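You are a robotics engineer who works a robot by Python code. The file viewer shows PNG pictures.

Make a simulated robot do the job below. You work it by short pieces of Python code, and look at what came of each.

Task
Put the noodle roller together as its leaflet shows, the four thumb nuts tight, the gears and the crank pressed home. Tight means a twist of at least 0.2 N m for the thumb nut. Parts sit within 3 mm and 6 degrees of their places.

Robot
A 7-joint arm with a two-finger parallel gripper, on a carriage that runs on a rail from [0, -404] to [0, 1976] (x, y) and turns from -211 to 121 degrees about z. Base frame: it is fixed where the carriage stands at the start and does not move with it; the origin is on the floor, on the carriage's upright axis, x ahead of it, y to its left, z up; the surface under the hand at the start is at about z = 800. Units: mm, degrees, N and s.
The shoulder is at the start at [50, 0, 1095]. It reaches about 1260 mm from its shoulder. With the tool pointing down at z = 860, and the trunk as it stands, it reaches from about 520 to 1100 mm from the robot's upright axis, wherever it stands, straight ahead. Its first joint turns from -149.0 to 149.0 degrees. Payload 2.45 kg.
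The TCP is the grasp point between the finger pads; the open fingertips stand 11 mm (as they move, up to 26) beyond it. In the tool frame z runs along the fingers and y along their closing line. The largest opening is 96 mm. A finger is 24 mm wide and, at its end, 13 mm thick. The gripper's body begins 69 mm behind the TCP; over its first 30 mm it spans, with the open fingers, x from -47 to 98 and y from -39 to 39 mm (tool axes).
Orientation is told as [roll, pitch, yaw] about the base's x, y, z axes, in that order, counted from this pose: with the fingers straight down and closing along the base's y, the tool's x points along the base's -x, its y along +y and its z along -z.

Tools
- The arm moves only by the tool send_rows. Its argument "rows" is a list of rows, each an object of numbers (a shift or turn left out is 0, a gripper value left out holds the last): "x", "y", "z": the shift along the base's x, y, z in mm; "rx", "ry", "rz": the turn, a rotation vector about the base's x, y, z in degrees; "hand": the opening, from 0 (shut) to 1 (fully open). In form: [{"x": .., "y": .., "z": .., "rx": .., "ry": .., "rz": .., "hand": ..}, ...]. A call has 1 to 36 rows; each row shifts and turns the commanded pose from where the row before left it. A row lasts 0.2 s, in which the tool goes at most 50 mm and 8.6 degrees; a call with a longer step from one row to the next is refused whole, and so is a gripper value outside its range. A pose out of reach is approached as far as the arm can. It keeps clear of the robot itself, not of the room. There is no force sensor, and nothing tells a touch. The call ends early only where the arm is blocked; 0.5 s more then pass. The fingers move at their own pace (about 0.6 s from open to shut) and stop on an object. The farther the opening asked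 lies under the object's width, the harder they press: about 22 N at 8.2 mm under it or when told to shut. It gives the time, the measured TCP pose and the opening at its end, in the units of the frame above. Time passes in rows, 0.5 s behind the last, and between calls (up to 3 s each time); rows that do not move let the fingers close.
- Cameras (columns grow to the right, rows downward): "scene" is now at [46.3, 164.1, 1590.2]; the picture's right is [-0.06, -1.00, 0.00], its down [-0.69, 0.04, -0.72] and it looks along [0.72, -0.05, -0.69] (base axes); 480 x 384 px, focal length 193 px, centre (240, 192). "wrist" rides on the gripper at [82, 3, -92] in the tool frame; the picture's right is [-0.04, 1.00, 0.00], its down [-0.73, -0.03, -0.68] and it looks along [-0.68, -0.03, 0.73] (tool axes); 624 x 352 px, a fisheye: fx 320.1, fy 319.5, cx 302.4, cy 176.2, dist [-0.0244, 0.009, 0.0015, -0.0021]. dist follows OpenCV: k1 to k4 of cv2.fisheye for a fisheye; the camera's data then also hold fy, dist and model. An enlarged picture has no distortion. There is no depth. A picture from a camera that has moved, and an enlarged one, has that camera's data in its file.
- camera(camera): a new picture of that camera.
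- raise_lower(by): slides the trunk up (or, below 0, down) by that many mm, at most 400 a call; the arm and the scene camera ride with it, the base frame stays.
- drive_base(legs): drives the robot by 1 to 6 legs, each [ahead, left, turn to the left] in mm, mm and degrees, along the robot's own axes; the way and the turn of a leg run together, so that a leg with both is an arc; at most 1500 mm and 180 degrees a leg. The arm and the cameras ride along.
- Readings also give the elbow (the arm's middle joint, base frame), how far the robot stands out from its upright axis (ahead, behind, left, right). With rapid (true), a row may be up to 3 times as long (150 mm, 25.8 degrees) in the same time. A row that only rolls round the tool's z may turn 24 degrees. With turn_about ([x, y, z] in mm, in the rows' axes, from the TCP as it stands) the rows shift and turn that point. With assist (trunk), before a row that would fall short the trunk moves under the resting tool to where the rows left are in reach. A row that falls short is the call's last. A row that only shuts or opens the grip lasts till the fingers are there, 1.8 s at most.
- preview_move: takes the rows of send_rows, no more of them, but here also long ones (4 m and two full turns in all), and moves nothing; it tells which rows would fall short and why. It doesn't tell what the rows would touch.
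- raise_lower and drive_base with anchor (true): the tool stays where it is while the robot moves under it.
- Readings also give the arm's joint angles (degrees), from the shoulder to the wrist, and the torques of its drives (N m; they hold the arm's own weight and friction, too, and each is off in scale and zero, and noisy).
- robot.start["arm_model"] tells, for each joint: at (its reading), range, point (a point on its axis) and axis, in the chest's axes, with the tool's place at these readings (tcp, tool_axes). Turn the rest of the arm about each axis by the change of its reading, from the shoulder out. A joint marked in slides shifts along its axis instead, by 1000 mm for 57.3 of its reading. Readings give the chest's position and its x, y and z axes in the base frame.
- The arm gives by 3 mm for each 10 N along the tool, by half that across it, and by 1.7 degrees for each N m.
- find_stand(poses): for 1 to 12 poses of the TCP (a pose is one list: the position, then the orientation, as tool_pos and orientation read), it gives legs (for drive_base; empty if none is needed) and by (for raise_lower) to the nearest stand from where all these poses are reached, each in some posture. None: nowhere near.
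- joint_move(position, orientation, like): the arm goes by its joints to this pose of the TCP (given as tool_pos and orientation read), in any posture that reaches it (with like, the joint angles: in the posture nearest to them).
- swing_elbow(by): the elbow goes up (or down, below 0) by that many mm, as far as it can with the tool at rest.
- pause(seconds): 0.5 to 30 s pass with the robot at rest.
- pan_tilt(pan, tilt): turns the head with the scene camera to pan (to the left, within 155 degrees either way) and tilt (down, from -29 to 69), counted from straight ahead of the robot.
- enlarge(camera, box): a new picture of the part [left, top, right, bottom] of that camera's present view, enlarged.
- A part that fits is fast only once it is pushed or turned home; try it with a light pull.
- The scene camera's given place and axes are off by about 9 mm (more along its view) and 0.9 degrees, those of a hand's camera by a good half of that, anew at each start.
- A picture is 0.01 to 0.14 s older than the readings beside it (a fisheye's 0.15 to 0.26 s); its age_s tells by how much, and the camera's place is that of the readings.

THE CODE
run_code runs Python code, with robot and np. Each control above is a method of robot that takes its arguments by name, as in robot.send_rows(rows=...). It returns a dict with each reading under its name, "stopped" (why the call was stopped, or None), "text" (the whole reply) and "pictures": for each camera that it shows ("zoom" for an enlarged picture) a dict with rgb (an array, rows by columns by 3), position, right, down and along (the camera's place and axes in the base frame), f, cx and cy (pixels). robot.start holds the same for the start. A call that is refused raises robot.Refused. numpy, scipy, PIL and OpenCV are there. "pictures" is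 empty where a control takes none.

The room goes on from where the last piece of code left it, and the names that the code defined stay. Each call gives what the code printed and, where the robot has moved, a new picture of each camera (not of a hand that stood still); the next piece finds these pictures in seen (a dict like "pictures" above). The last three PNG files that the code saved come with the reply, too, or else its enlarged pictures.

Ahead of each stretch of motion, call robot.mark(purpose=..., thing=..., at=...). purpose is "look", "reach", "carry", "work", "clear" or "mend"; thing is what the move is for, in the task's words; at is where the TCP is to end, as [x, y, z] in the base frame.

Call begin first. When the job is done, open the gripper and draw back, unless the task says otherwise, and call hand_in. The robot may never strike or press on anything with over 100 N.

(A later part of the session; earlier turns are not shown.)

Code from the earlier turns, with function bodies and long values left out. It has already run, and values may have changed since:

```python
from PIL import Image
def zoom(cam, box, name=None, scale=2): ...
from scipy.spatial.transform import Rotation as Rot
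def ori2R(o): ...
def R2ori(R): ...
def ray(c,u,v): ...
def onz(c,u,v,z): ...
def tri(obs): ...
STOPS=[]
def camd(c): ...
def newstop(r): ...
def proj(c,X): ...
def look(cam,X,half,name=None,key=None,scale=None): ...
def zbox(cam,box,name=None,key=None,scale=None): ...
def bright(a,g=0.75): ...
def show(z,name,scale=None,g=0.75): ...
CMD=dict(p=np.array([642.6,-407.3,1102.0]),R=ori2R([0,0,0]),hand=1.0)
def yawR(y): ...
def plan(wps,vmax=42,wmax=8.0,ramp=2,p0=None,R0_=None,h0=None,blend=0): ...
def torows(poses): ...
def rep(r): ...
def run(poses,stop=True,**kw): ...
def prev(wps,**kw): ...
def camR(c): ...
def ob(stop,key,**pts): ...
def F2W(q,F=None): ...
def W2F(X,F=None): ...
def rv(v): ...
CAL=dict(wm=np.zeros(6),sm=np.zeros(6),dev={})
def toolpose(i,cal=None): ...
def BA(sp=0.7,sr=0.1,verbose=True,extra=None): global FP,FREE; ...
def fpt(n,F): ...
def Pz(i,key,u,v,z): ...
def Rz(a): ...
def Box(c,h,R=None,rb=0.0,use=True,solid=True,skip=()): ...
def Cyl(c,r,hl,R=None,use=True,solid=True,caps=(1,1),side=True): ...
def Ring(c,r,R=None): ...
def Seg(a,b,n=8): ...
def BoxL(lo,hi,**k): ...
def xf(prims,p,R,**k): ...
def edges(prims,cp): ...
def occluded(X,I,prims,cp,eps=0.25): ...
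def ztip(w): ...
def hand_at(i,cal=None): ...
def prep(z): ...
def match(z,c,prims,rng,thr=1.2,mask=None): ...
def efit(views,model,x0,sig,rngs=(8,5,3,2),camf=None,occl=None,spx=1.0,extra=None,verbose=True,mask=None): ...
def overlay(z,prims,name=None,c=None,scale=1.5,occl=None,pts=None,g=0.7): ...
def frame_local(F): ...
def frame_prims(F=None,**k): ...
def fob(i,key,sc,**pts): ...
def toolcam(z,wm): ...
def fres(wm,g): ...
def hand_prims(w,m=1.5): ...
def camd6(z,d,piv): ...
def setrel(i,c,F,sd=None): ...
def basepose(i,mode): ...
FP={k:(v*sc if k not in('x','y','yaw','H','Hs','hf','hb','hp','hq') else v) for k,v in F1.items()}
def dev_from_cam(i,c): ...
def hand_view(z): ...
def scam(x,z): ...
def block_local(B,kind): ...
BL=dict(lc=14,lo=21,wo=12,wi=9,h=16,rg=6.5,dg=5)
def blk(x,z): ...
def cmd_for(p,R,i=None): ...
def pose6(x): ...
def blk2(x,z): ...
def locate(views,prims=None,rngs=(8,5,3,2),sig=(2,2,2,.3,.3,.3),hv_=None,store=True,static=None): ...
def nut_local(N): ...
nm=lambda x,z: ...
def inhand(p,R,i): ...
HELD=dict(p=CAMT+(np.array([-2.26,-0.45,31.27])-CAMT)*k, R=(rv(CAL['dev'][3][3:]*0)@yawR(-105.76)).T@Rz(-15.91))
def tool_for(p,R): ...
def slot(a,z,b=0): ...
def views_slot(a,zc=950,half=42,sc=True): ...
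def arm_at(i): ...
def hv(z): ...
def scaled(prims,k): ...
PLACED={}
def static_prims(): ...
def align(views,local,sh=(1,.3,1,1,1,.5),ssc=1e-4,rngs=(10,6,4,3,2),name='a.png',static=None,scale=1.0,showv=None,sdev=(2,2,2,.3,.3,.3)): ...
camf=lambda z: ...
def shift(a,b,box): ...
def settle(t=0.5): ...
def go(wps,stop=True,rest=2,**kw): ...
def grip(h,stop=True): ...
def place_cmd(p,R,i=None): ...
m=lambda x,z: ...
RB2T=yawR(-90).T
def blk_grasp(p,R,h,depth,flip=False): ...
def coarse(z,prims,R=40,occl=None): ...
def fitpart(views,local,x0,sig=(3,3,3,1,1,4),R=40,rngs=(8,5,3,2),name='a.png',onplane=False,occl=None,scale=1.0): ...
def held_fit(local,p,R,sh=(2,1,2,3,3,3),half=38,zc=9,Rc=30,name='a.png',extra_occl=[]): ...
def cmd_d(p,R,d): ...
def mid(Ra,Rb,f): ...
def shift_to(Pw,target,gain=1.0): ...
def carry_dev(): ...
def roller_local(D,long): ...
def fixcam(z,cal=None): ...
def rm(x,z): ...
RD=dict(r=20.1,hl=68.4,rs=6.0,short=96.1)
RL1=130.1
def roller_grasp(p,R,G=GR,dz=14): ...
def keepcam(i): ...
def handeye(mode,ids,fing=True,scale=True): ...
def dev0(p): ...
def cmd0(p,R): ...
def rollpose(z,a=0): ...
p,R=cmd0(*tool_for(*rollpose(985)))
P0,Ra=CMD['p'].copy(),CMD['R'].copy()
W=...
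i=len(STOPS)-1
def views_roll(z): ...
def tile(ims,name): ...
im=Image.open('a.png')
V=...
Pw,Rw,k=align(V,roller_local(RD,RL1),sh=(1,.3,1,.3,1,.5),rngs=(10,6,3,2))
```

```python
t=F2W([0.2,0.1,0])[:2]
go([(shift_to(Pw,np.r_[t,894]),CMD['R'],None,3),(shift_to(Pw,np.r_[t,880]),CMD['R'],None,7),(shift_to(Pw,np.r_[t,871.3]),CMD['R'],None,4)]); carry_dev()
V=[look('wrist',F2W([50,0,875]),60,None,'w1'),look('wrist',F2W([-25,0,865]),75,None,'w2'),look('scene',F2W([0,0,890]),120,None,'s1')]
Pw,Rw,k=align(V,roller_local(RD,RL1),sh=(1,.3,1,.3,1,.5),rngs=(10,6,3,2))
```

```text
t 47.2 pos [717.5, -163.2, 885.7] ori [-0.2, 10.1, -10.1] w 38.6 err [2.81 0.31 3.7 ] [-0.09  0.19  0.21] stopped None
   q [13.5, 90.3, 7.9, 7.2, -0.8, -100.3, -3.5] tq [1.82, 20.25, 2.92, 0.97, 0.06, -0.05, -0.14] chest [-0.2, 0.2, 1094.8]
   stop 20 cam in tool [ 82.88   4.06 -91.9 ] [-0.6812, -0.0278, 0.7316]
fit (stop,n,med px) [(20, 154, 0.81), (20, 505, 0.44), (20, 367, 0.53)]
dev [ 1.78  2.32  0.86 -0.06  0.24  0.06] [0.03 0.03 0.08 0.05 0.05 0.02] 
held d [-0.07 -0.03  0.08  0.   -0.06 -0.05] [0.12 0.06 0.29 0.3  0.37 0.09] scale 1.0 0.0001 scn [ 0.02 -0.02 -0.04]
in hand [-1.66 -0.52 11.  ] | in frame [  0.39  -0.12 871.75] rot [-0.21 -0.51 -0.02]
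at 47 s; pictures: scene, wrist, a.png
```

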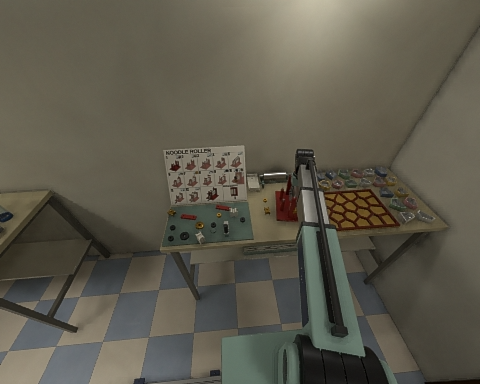

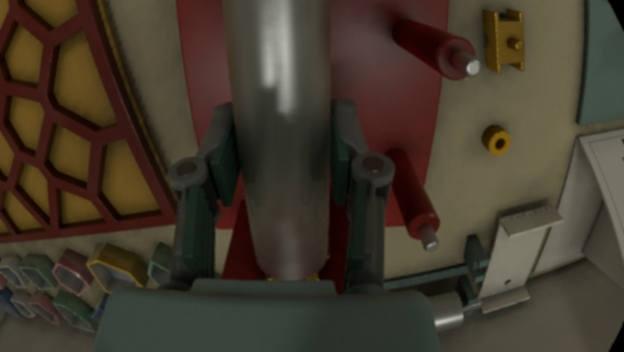

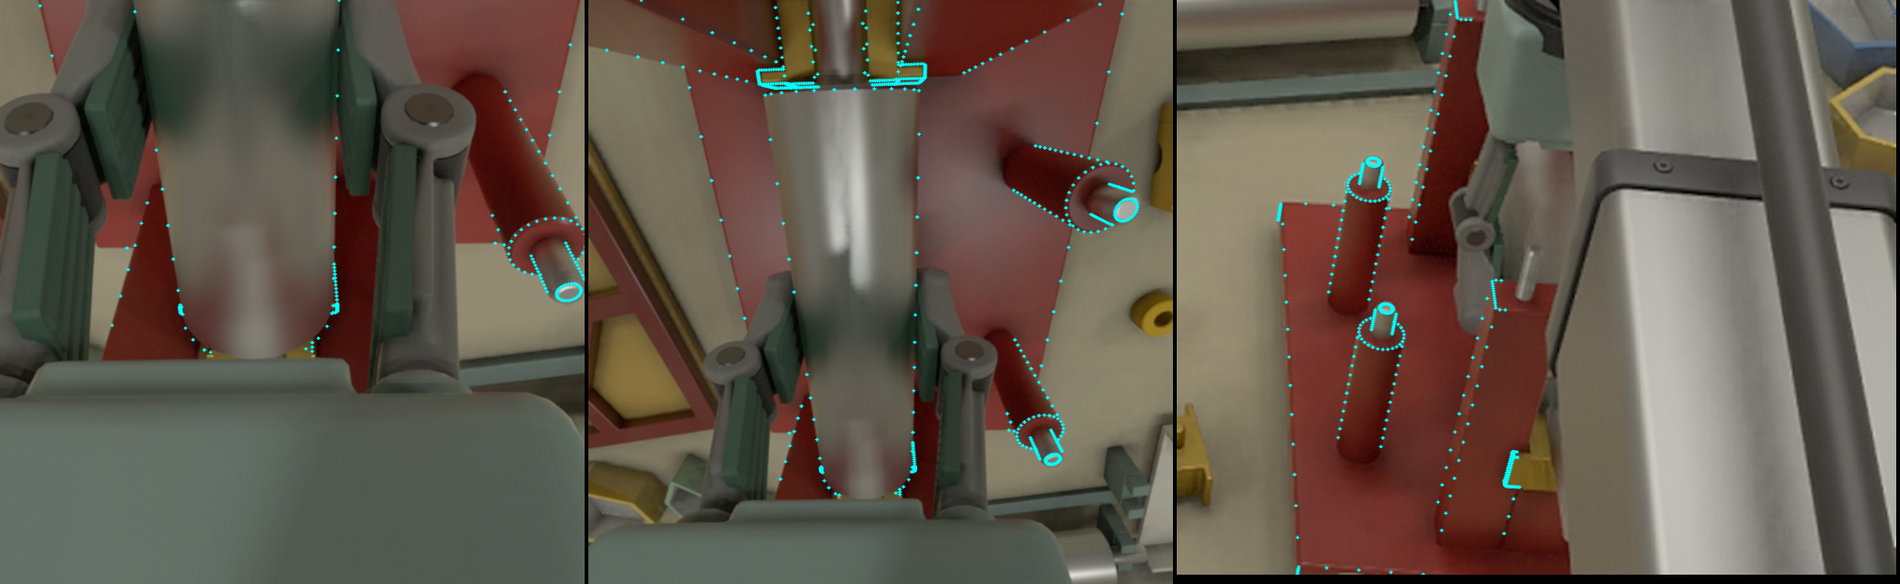

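```python
robot.mark(purpose='clear',thing='lower roller',at=[717,-163,1010])
grip(52/96)
PLACED['roll1']=xf(roller_local(RD,RL1),*rollpose(871.7,0.2))
BW=dict(BL,h=41,dg=6.5)
zm2=STOPS[0]['pics']['s_m2']; zm1=STOPS[0]['pics']['s_m1']; zmid=STOPS[3]['pics']['mid']
print(tri([(fixcam(zm2),391/2,201/2),(fixcam(zmid),299,247)]),tri([(fixcam(zm2),524/2,243/2),(fixcam(zmid),236,366)]))
def wm_(x,z): return xf(block_local(dict(BW,h=x[4]),'mid'),x[:3],Rz(x[3]))
x,sd=efit([zm2,zmid],wm_,[690,166,802.5,0,41],[3,3,1,3,3],rngs=(10,6,4,2),occl=lambda z:[]); print(x,sd); XW2=x; BW['h']=x[4]
for u,v in [(625,523),(699,484),(775,590),(700,632)]: print(Pz(0,'s_m1',u,v,802.5+x[4]))
c=np.array([Pz(0,'s_m1',u,v,802.5+x[4]) for u,v in [(625,523),(699,484),(775,590),(700,632)]]); d=c[1]-c[0]+c[2]-c[3]
XW1=fitpart([zm1],block_local(BW,'mid'),np.r_[c.mean(0)[:2],802.5,0,0,np.degrees(np.arctan2(d[1],d[0]))],sig=(3,3,.3,.01,.01,3),R=0,name=None,occl=lambda z:[])
tile([overlay(zm2,wm_(x,0),occl=[],scale=1.4),overlay(zmid,wm_(x,0),occl=[],scale=1),overlay(zm1,xf(block_local(BW,'mid'),*pose6(XW1)),occl=[],scale=1.4)],'a.png')
```

```text
t 48.2 pos [716.8, -162.7, 883.9] ori [-0.2, 10.1, -10.1] w 51.7 err [2.11 0.81 1.9 ] [-0.09  0.19  0.21] stopped None
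   q [13.5, 90.1, 7.9, 7.2, -0.8, -100.1, -3.5] tq [0.5, 19.67, 1.86, 1.06, 0.17, -0.25, -0.07] chest [-0.1, 0.2, 1094.7]
   stop 21
(array([696.74, 186.8 , 843.25]), [0.66, 0.66]) (array([674.43, 145.4 , 843.8 ]), [0.42, 0.42])
fit (stop,n,med px) [(0, 324, 0.3), (3, 377, 0.47)]
[685.81 166.15 800.95  -0.7   41.82] [0.13 0.06 0.25 0.15 0.17]
[559.18 347.19 844.32]
[569.87 328.23 844.32]
[534.47 306.   844.32]
[523.52 324.85 844.32]
fit (stop,n,med px) [(0, 400, 0.21)]
part [546.91 326.91 802.38   0.    -0.   -58.31] +- [0.21 0.08 0.29 0.01 0.01 0.15]
at 48 s; pictures: scene, wrist, a.png
```

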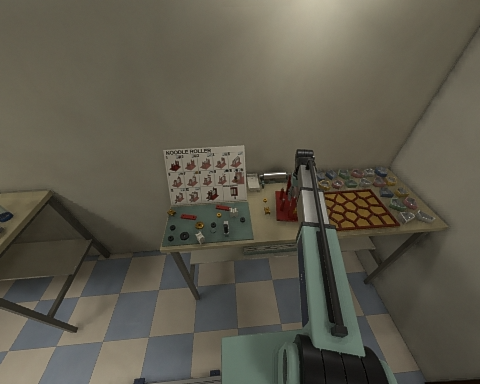

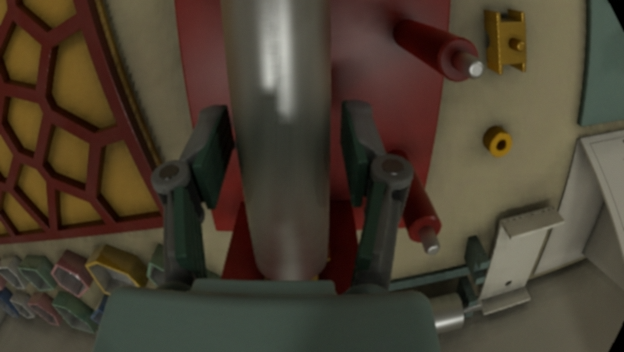

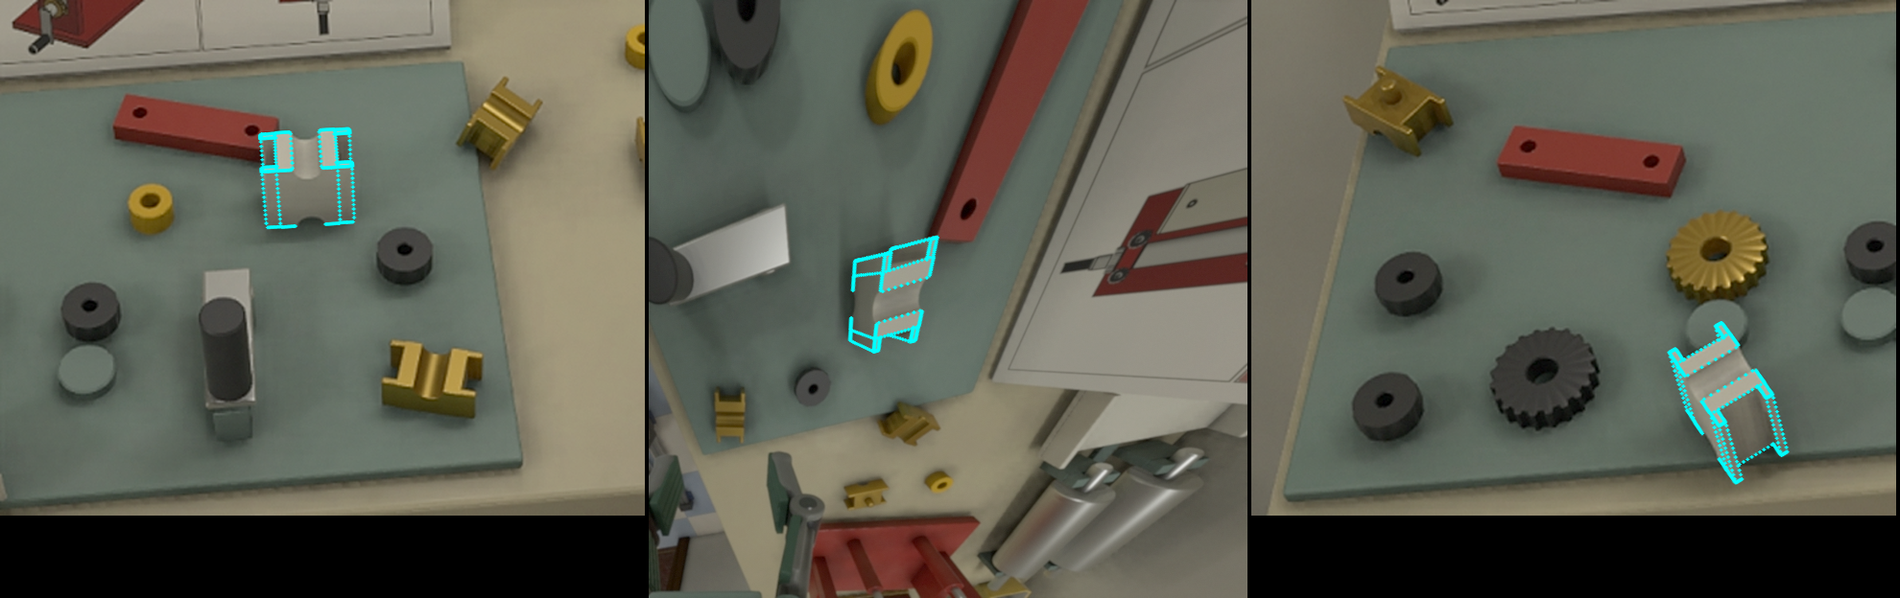

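```python
pg,Rg=blk_grasp(np.r_[XW2[:2],801.5],Rz(XW2[3]),BW['h'],15); p,R=cmd0(pg,Rg); print(p,R2ori(R))
robot.mark(purpose='reach',thing='middle bearing block 1',at=[float(v) for v in p])
P0,Ra=CMD['p'].copy(),CMD['R'].copy(); pre=p+[0,0,48]
W=[(P0+[0,0,70],Ra,None,30),(P0+[-3,25,112],mid(Ra,R,.1),40/96),([695,60,985],mid(Ra,R,.7)),(pre+[0,-10,25],mid(Ra,R,.97)),(pre,R)]
go(W); i=len(STOPS)-1; CAL['dev'][i]=dev0(pre)
v1=look('wrist',np.r_[XW2[:2],828],45,None,'blk')
def wm_(x,z): return xf(block_local(dict(BW,h=x[4]),'mid'),x[:3],Rz(x[3]))
x=fitpart([v1],block_local(BW,'mid'),np.r_[XW2[:2],801.5,0,0,XW2[3]],sig=(2,2,2,.01,.01,2),name=None)
x,sd=efit([v1],wm_,np.r_[x[:3],x[5],BW['h']],[2,2,2,2,2],rngs=(5,3,2),occl=hv); print(x,sd); XW2=x
v2=look('wrist',F2W([0,10,880]),120,None,'w2'); v3=look('scene',F2W([0,0,890]),120,None,'s1')
tile([overlay(v1,wm_(x,0),occl=hv(v1),scale=1),overlay(v3,static_prims(),occl=hv(v3),scale=1.6)],'a.png')
```

```text
[684.45 164.44 855.07] [  0.06  -0.09 -90.48]
t 51.7 pos [687.7, 163.7, 903.6] ori [0.0, -0.1, -90.5] w 40.0 err [ 3.25 -0.74  0.53] [-0.01  0.06 -0.02] stopped None
   q [-14.4, 92.2, 6.0, 5.4, -0.1, -92.3, 105.0] tq [0.3, 17.58, 2.97, 1.24, 0.13, 0.1, -0.05] chest [-0.2, 0.2, 1094.7]
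   stop 22 cam in tool [ 81.36   2.59 -92.84] [-0.6788, -0.03, 0.7337]
fit (stop,n,med px) [(22, 396, 0.59)]
part [682.65 166.55 798.67   0.    -0.01  -1.01] +- [0.02 0.07 0.14 0.01 0.01 0.06]
fit (stop,n,med px) [(22, 397, 0.55)]
[682.61 166.36 797.98  -0.99  42.21] [0.03 0.11 0.37 0.06 0.21]
at 52 s; pictures: scene, wrist, a.png
```

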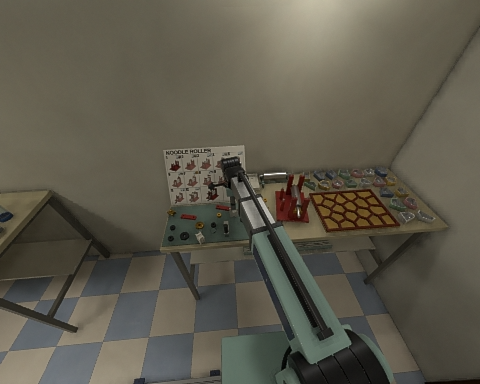

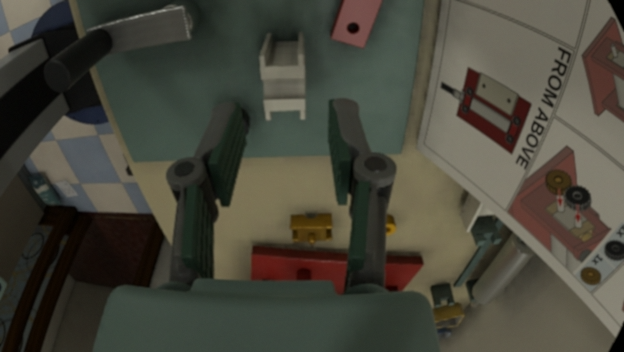

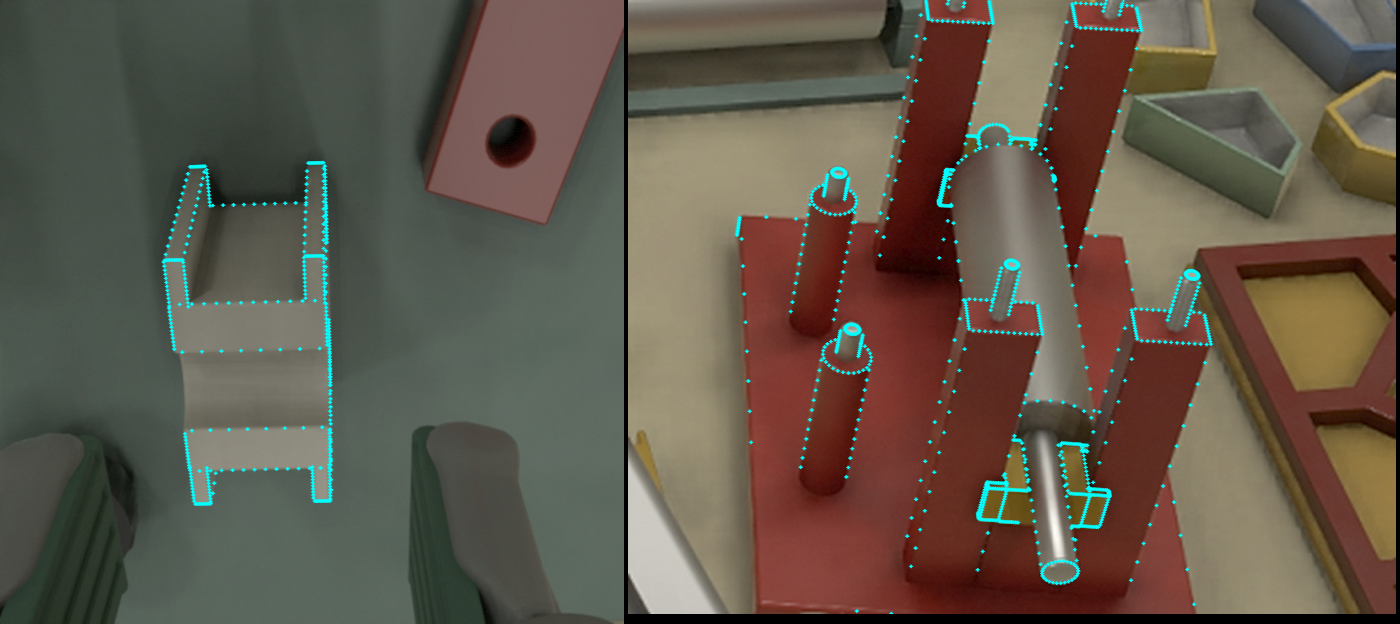

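```python
def dev_init(i=None):
    i=len(STOPS)-1 if i is None else i; s=STOPS[i]; pc,Rc=basepose(i,'cam')
    e=0.5*(s['pos']+pc)-s['cmd']; er=np.degrees(Rot.from_matrix(Rot.from_matrix(np.array([Rc,s['R']])).mean().as_matrix()@s['cmdR'].T).as_rotvec())
    CAL['dev'][i]=dev0(s['cmd'])+np.r_[e,er]; return CAL['dev'][i]
for j in (6,7,8,10,12,13,15,16,18,19,20):
    d=CAL['dev'][j].copy(); d2=dev_init(j).copy(); CAL['dev'][j]=d; print(j,d-d2,d2-dev0(STOPS[j]['cmd']))
print(dev_init()); locate([v2],prims=static_prims(),hv_=hv,sig=(.8,.8,.8,.12,.12,.12))
BW['h']=42.0
x=fitpart([v1],block_local(BW,'mid'),np.r_[685,166,801.5,0,0,-1],sig=(2,2,2,.01,.01,2),name=None)
pg,Rg=blk_grasp(*pose6(x),BW['h'],15); p,R=cmd_for(pg,Rg); R=yawR(R2ori(R)[2]); print(p,R2ori(R))
go([(p+[0,0,25],R,None,20),(p,R,None,18)],stop=False); grip(0.14); dev_init()
held_fit(block_local(BW,'mid'),[0,0,42+10.5],RB2T,zc=28,half=42)
```

```text
6 [-1.52  0.01 -0.36  0.13 -0.06  0.13] [ 1.16  1.18  0.06 -0.06 -0.19 -0.01]
7 [-0.39  0.46 -0.44  0.1  -0.02  0.09] [-0.39  0.03  0.38 -0.04 -0.04 -0.03]
8 [-0.1   0.05 -0.48 -0.03 -0.06  0.08] [ 0.3   0.64  0.34  0.01  0.02 -0.08]
10 [-0.4  -0.4  -0.14  0.15  0.01  0.18] [ 1.11  0.58  0.16  0.28 -0.09 -0.16]
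12 [0.27 0.74 0.86 0.05 0.18 0.03] [-0.42 -1.12  0.05 -0.14 -0.01 -0.06]
13 [-0.2   0.08  1.09 -0.03  0.15  0.06] [ 0.15 -0.4  -0.35 -0.05 -0.05 -0.07]
15 [ 1.05  1.11  1.08 -0.24  0.09  0.11] [ 0.8  -0.71 -0.91 -0.13  0.02 -0.05]
16 [ 0.33  0.83  1.46  0.02  0.12 -0.25] [ 1.28 -0.46  0.65 -0.13  0.1  -0.2 ]
18 [-0.49  0.05  0.85 -0.09  0.12  0.08] [ 2.09  0.07  0.73 -0.15 -0.07  0.16]
19 [-0.36  0.55 -0.07 -0.05  0.39  0.17] [ 1.91  0.48  2.21 -0.16 -0.11  0.2 ]
20 [-1.02 -0.09 -1.19 -0.04  0.1   0.08] [ 2.67  0.85  3.86 -0.11  0.08  0.2 ]
[ 4.29  0.55 -0.26  0.05  0.16 -0.31]
fit (stop,n,med px) [(22, 40, 0.17)]
dev 22 [ 4.98  1.52  0.52  0.01  0.11 -0.18] +- [0.46 0.35 0.54 0.1  0.12 0.09] read [ 3.25 -0.74  0.53]
fit (stop,n,med px) [(22, 397, 0.56)]
part [686.14 166.2  800.05  -0.    -0.01  -0.96] +- [0.02 0.07 0.14 0.01 0.01 0.06]
[681.16 164.68 852.03] [  0.     0.   -90.78]
t 53.2 pos [682.7, 165.3, 852.3] ori [0.0, 0.0, -90.5] w 40.0 err [1.54 0.62 0.27] [0.   0.   0.28] stopped None
   q [-14.6, 87.8, 5.9, 5.3, 0.0, -87.9, 105.1] tq [0.7, 17.8, 0.14, -1.0, 0.24, 0.2, 0.0] chest [-0.1, 0.2, 1094.7]
t 54.1 pos [682.7, 165.4, 852.1] ori [-0.1, -0.1, -90.8] w 24.0 err [1.54 0.72 0.07] [-0.1   0.1  -0.02] stopped None
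   q [-14.6, 87.8, 5.9, 5.3, 0.0, -87.9, 105.4] tq [0.8, 18.5, 0.29, -0.24, 0.18, 0.02, -0.08] chest [-0.1, 0.2, 1094.7]
   stop 23
fit (stop,n,med px) [(23, 386, 0.54)]
in hand [-3.31 -0.5  49.28] turn [-0.23  0.03 -0.13] +- [0.07 0.03 0.1  0.06 0.11 0.06]
at 54 s; pictures: scene, wrist, a.png
```

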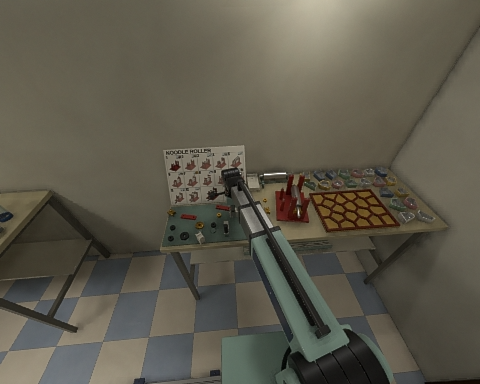

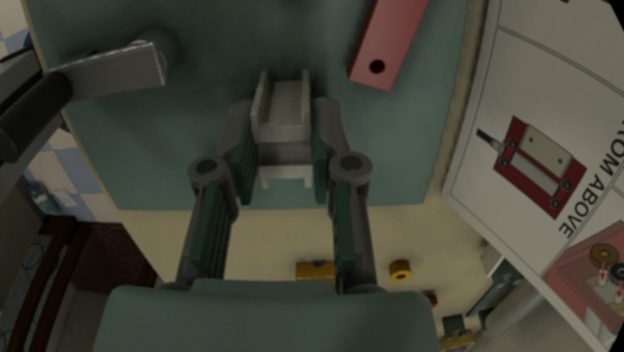

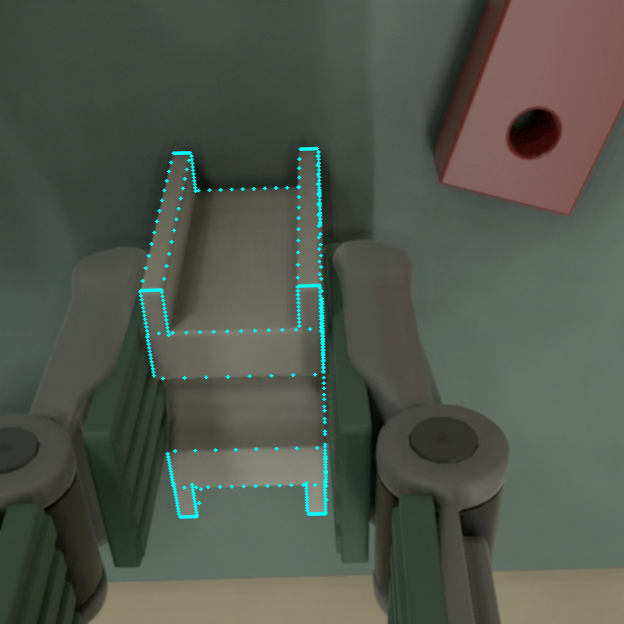

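```python
za,zb=STOPS[22]['pics']['blk'],STOPS[23]['pics']['held']
print(CAL['dev'][22],CAL['dev'][23])
for a,b in [((511,141),(533,133)),((426,190),(439,182)),((548,224),(569,214))]:
    print(onz(fixcam(za),*a,811),onz(fixcam(zb),*b,811),tri([(fixcam(za),*a),(fixcam(zb),*b)]))
pt,Rt=toolpose(23); print(pt,pt+Rt@HELD['p'],x)
look('wrist',[615,207,820],55,'b.png','crank',1.5); look('wrist',[735,215,808],55,None,'bar2');
```

```text
[ 4.98  1.52  0.52  0.01  0.11 -0.18] [ 2.69  2.03 -0.84 -0.02  0.15 -0.21]
[728.95 192.34 811.  ] [727.8 189.  811. ] (array([725.75, 195.86, 825.23]), [1.34, 1.34])
[715.27 185.33 811.  ] [714.05 181.87 811.  ] (array([712.92, 190.73, 828.42]), [1.14, 1.14])
[736.22 178.81 811.  ] [735.09 175.38 811.  ] (array([732.8 , 182.69, 823.44]), [1.34, 1.34])
[683.85 166.7  851.19] [683.16 163.38 801.91] [686.14 166.2  800.05  -0.    -0.01  -0.96]
at 54 s; pictures: b.png
```

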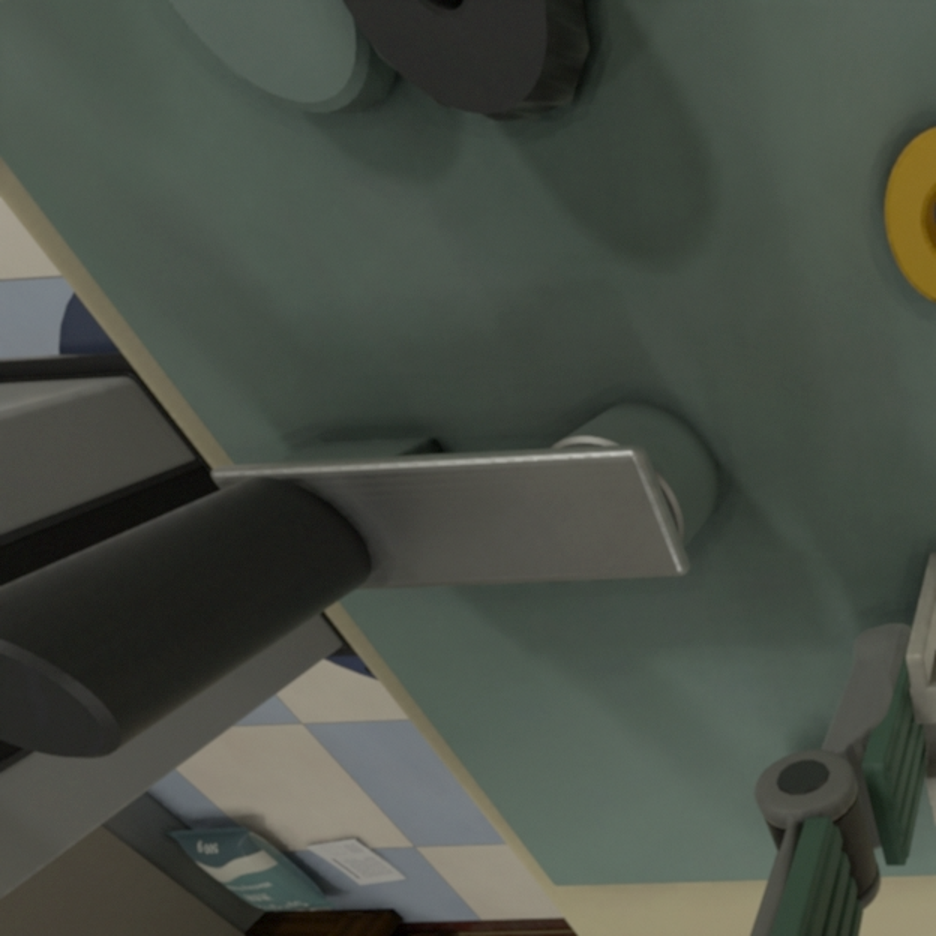

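```python
OFF=np.array([1.5,0.3,0,0,0,0.])
def cmd0(p,R): return cmd_d(p,R,dev0(p)+OFF)
def over_slot(a,local,via,zb=951,lift=40,**kw):
    p,R=cmd0(*tool_for(*slot(a,zb))); P0,Ra=CMD['p'].copy(),CMD['R'].copy()
    zt=p[2]+982-zb
    W=[(P0+[0,0,lift],Ra)]+[(np.r_[v[:2],zt+v[2]],mid(Ra,R,v[3])) for v in via]+[(np.r_[p[:2]+[-4,25],zt+3],R),(np.r_[p[:2],zt-4],R),(p,R,None,16)]
    go(W); dev_init(); V=views_slot(a,zc=zb+8,half=48)
    return align(V,local,sh=(.7,.3,.7,1,1,.5),showv=[V[0],V[2]],rngs=(16,10,6,3,2),**kw)
robot.mark(purpose='carry',thing='middle bearing block 1',at=[635,-146,922])
Pw,Rw,k=over_slot(-1,block_local(BW,'mid'),[(665,20,-25,.5)],ssc=0.01)
```

```text
t 57.4 pos [636.4, -144.4, 1003.0] ori [-0.2, -0.1, -100.3] w 24.0 err [2.27 0.9  1.04] [0.02 0.04 0.11] stopped None
   q [13.9, 101.6, 4.8, 4.2, -0.1, -101.8, 86.4] tq [1.64, 16.93, 9.97, 6.97, 0.2, 0.07, -0.13] chest [-0.1, 0.2, 1094.7]
   stop 24 cam in tool [ 81.76   2.48 -91.65] [-0.6801, -0.0255, 0.7327]
fit (stop,n,med px) [(24, 667, 0.73), (24, 1316, 0.51), (24, 828, 0.47)]
dev [ 1.67  2.69 -0.69  0.09 -0.   -0.  ] [0.04 0.06 0.09 0.02 0.02 0.02] 
held d [ 0.11  0.11 -0.33 -0.06 -0.45 -0.02] [0.07 0.03 0.1  0.05 0.12 0.06] scale 0.9988 0.0012 scn [-0.01 -0.02 -0.01]
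in hand [-3.1  -0.38 48.78] | in frame [-82.53   0.9  952.49] rot [-0.44 -0.12  0.24]
at 57 s; pictures: scene, wrist, a.png
```

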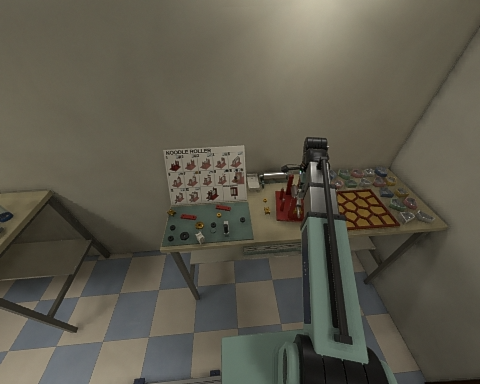

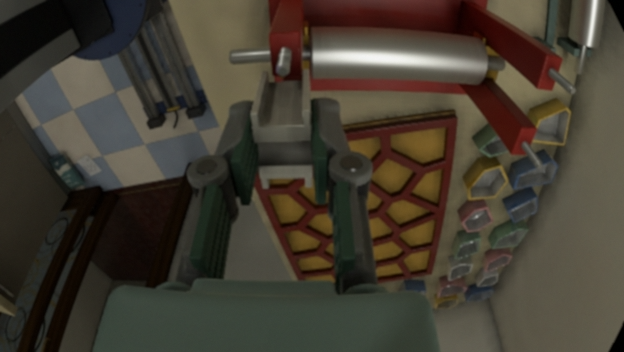

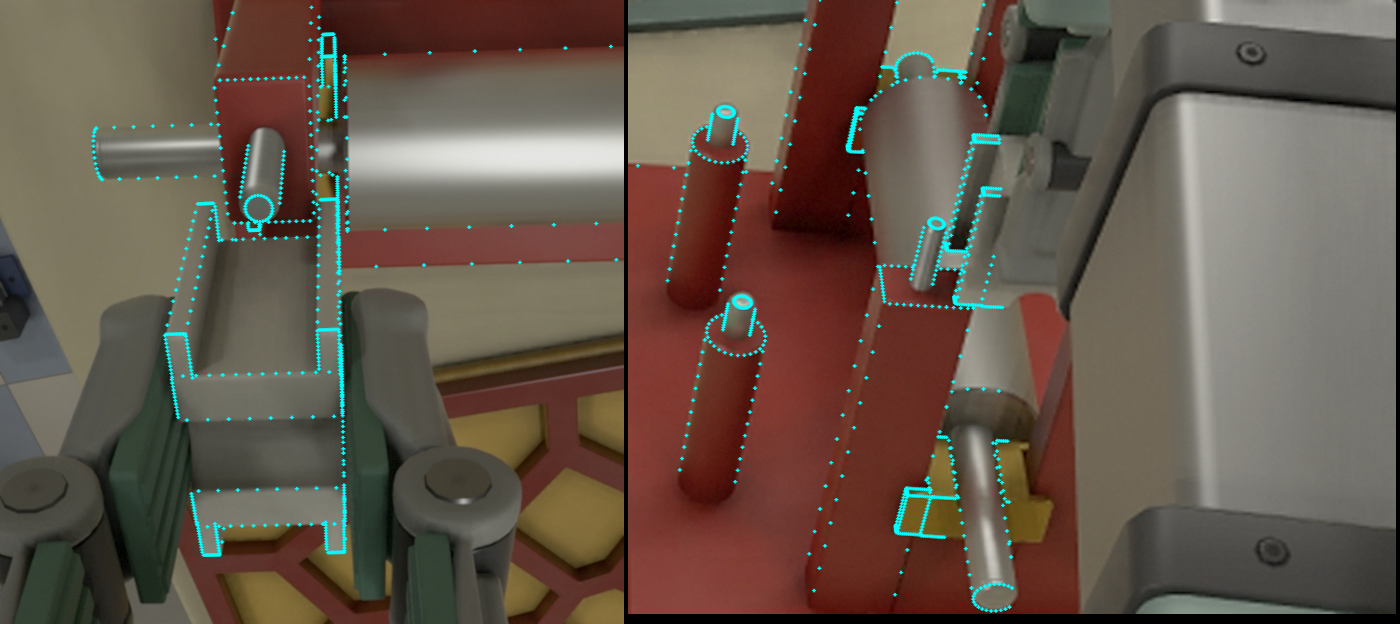

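```python
def slide_down(a,Pw,zend,local,check=True):
    t=slot(a,0)[0][:2]; f=lambda z: shift_to(Pw,np.r_[t,z])
    go([(f(min(Pw[2]-0.5,950)),CMD['R'],None,1.5),(f(947),CMD['R'],None,2.5),(f(941),CMD['R'],None,4),(f(zend+5),CMD['R'],None,16),(f(zend),CMD['R'],None,4)]); carry_dev()
    X=F2W([a*FP['L'],0,zend+20]); V=[look('wrist',X,45,None,'w1'),look('wrist',F2W([a*20,20,870]),130,None,'w2'),look('scene',X+[0,0,20],90,None,'s1')]
    return align(V,local,sh=(.7,.3,.7,1,1,.5),showv=[V[0],V[2]],rngs=(12,8,5,3,2))
Pw,Rw,k=slide_down(-1,Pw,872.8,block_local(BW,'mid'))
```

```text
t 60.3 pos [635.8, -146.7, 922.8] ori [0.0, -0.1, -100.3] w 24.0 err [ 1.74 -0.5   0.53] [-0.02 -0.15  0.11] stopped None
   q [14.0, 94.2, 4.4, 3.9, -0.1, -94.3, 86.3] tq [0.24, 15.56, 4.28, 4.2, 0.12, 0.06, -0.06] chest [-0.3, 0.2, 1094.8]
   stop 25 cam in tool [ 81.84   2.68 -93.24] [-0.6784, -0.0286, 0.7341]
fit (stop,n,med px) [(25, 475, 0.66), (25, 1144, 0.46), (25, 496, 0.57)]
dev [ 1.36  2.34 -1.13  0.11 -0.02 -0.01] [0.02 0.05 0.07 0.03 0.02 0.02] 
held d [ 0.51  0.13 -0.38 -0.4   0.13 -0.38] [0.09 0.03 0.13 0.07 0.19 0.07] scale 1.0 0.0001 scn [-0.01 -0.02 -0.  ]
in hand [-2.59 -0.25 48.4 ] | in frame [-82.53   0.13 872.74] rot [-0.28 -0.54  0.61]
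at 60 s; pictures: scene, wrist, a.png
```

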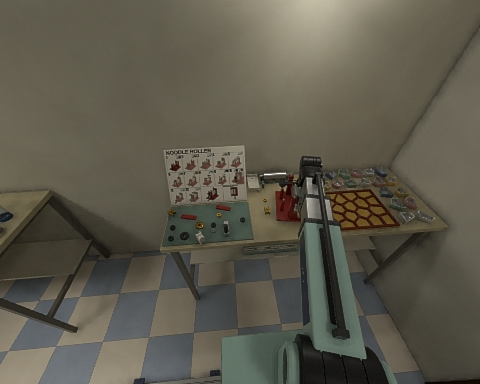

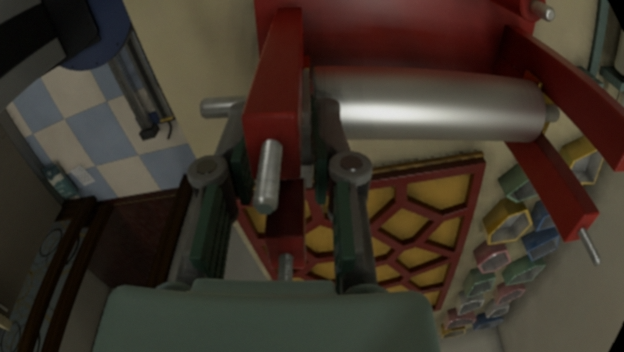

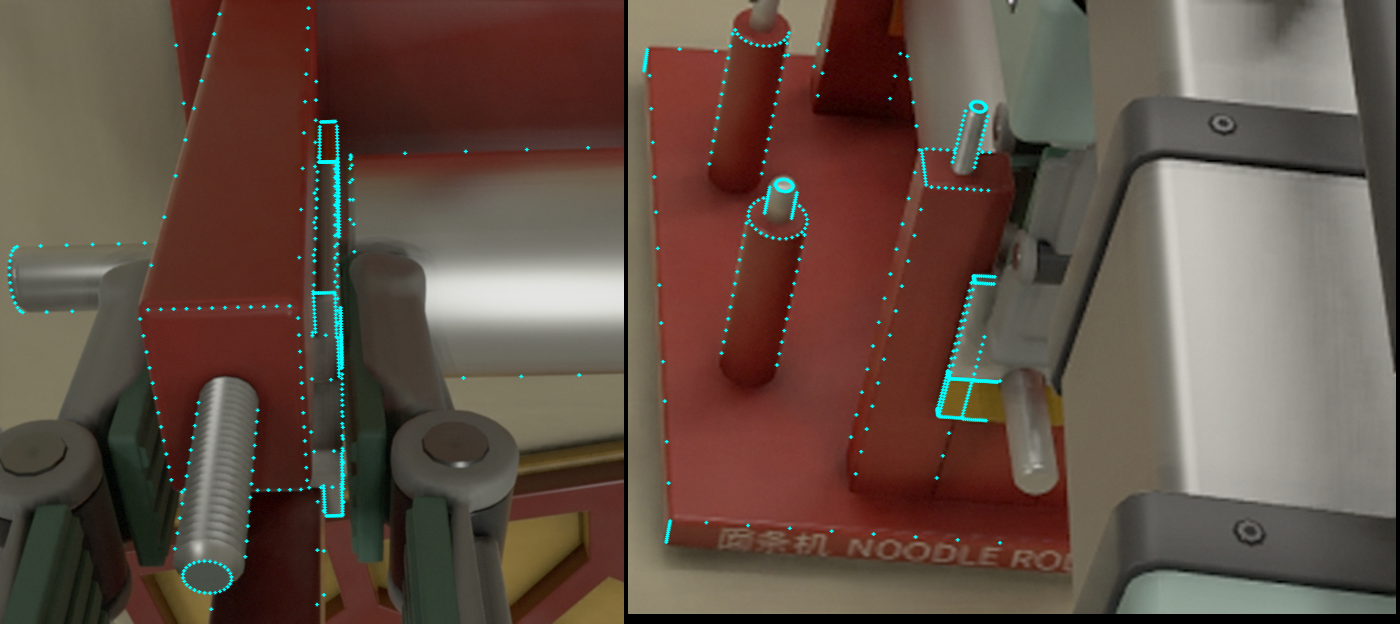

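```python
PLACED['midN']=xf(block_local(BW,'mid'),*slot(-1,872.4))
robot.mark(purpose='clear',thing='middle bearing block 1',at=[635,-146,1010])
grip(38/96,stop=False)
pg,Rg=blk_grasp(np.r_[XW1[:2],801.5],Rz(XW1[5]+180),BW['h'],13); p,R=cmd0(pg,Rg); print(p,R2ori(R))
robot.mark(purpose='reach',thing='middle bearing block 2',at=[float(v) for v in p])
P0,Ra=CMD['p'].copy(),CMD['R'].copy(); pre=p+[0,0,45]
W=[(P0+[0,0,84],Ra,None,30),(P0+[-12,70,92],mid(Ra,R,.15),40/96),([565,255,965],mid(Ra,R,.85)),(pre+[2,-8,22],R),(pre,R,None,20)]
prev(W); go(W); dev_init()
v1=look('wrist',np.r_[XW1[:2],828],45,None,'blk')
XW1b=fitpart([v1],block_local(BW,'mid'),np.r_[XW1[:2],801.5,0,0,XW1[5]+180],sig=(2,2,2,.01,.01,2),name='a.png')
look('wrist',[600,335,812],60,'b.png','gearB',1.5); look('wrist',[568,405,812],45,'c.png','gearK',1.5); look('wrist',[660,420,812],110,None,'left');
```

```text
t 60.9 pos [636.8, -145.2, 922.7] ori [0.0, -0.1, -100.3] w 37.2 err [2.74 1.   0.43] [-0.02 -0.15  0.11] stopped None
   q [14.0, 94.2, 4.4, 3.9, -0.1, -94.2, 86.3] tq [0.74, 16.53, 5.05, 4.22, 0.33, 0.08, -0.03] chest [-0.2, 0.2, 1094.7]
[543.43 324.37 856.86] [-0.11 -0.   31.91]
23 every row is in reach
t 66.2 pos [545.9, 323.1, 901.9] ori [0.1, -0.1, 32.2] w 39.1 err [ 2.47 -1.27  0.04] [0.23 0.03 0.29] stopped None
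   q [-33.1, 92.3, 4.0, 3.6, 0.1, -92.2, 1.0] tq [1.16, 16.14, 3.52, 1.82, 0.16, 0.12, -0.05] chest [-0.1, 0.2, 1094.7]
   stop 26 cam in tool [ 82.49   4.22 -91.54] [-0.6784, -0.0297, 0.734]
fit (stop,n,med px) [(26, 393, 0.81)]
part [550.35 323.68 800.74   0.01   0.   121.83] +- [0.07 0.03 0.15 0.01 0.01 0.07]
at 66 s; pictures: scene, wrist, a.png, b.png, c.png
```

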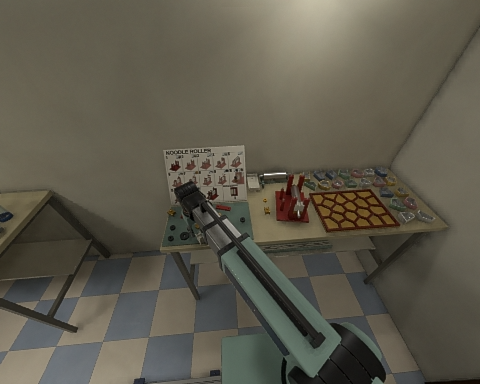

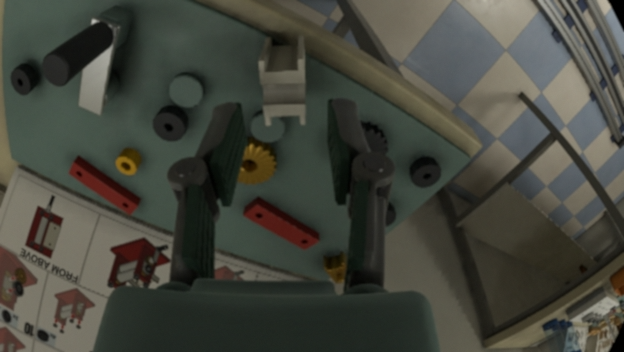

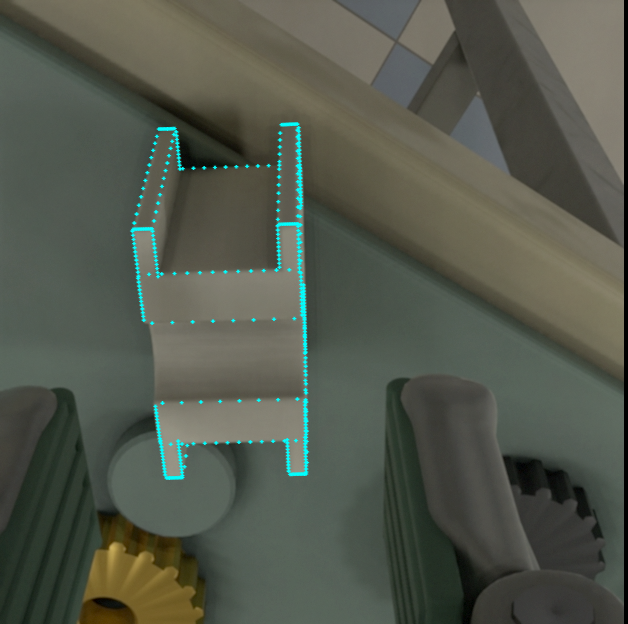

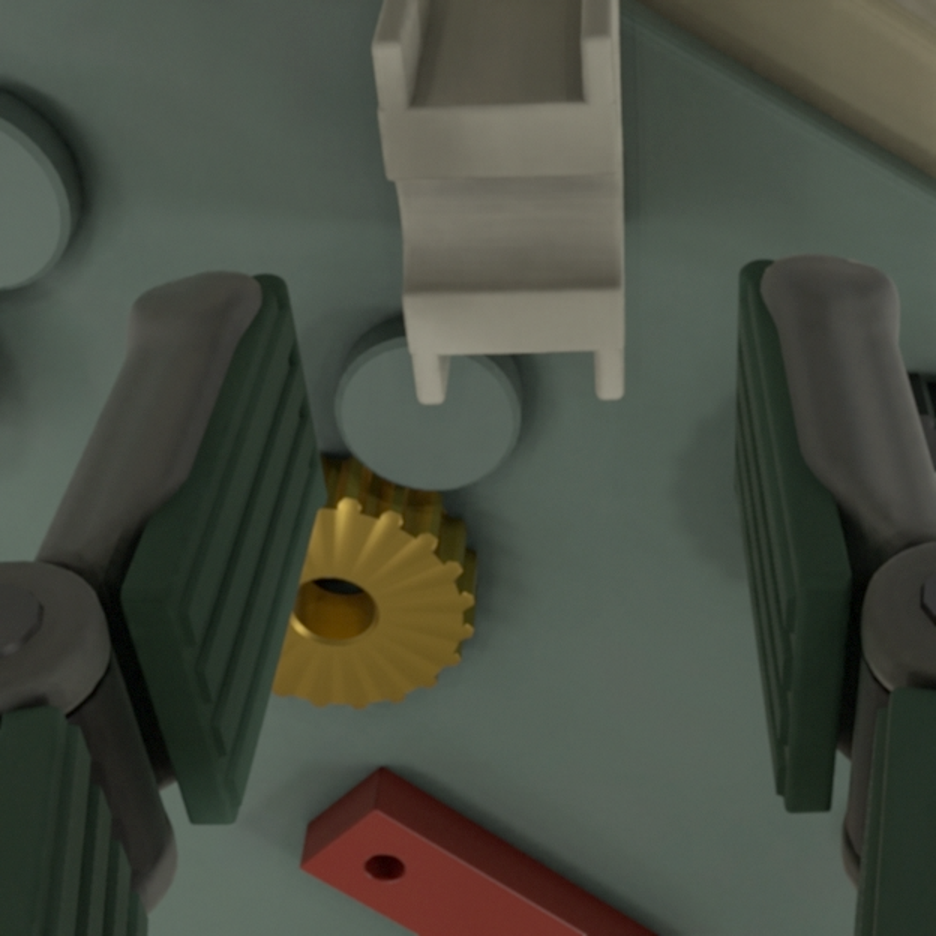

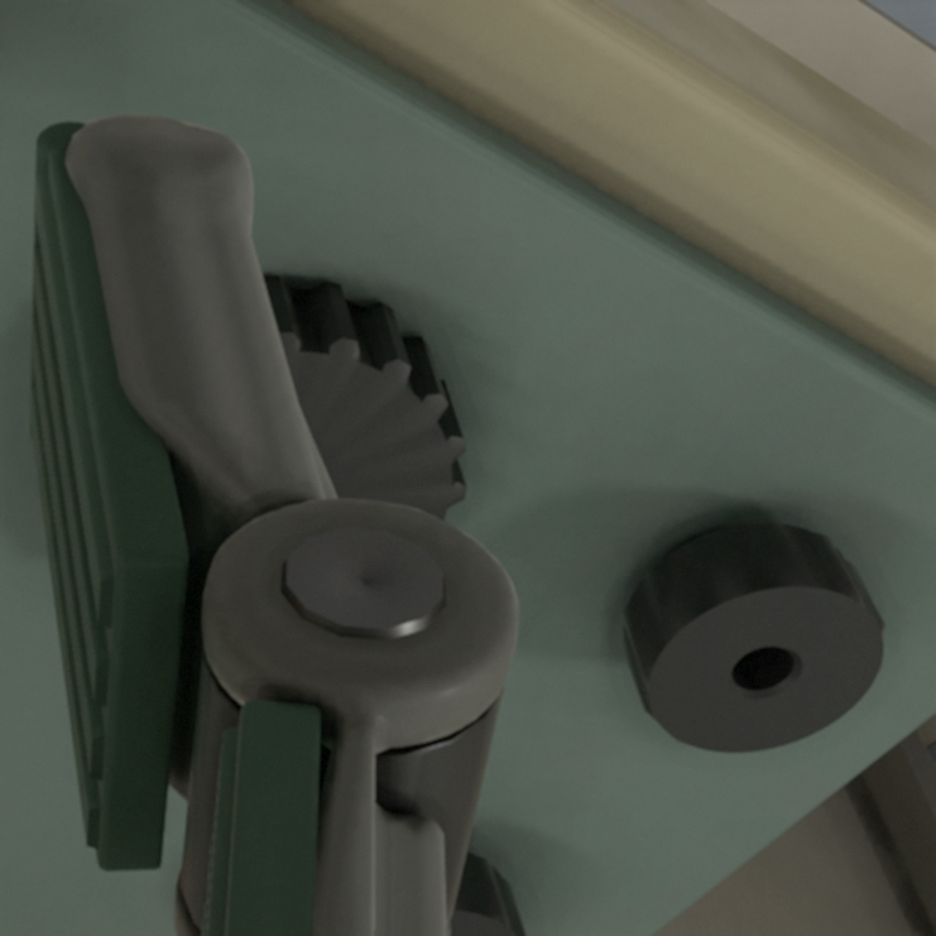

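```python
old=v1; settle(); dev_init(); print(CAL['dev'][26],CAL['dev'][27]); CAL['dev'][27]=CAL['dev'][26].copy()
v1=look('wrist',np.r_[XW1[:2],828],45,None,'blk')
XW1c=fitpart([v1],block_local(BW,'mid'),XW1b,sig=(2,2,2,.01,.01,2),name=None)
look('wrist',[620,230,815],110,None,'right');
```

```text
t 66.7 pos [546.0, 323.3, 901.8] ori [0.1, -0.1, 32.2] w 39.1 err [ 2.57 -1.07 -0.06] [0.23 0.03 0.29] stopped None
   q [-33.1, 92.3, 4.0, 3.6, 0.1, -92.2, 1.1] tq [0.74, 16.24, 4.0, 2.08, 0.14, 0.11, -0.2] chest [-0.1, 0.2, 1094.7]
   stop 27
[ 4.04  1.2  -1.02  0.31  0.07 -0.02] [ 4.16  1.39 -1.11  0.32  0.07 -0.03]
fit (stop,n,med px) [(27, 383, 0.79)]
part [550.33 323.63 801.82   0.01   0.   121.84] +- [0.07 0.03 0.15 0.01 0.01 0.07]
at 67 s; pictures: scene, wrist, 233_zoom.png, 234_zoom.png
```

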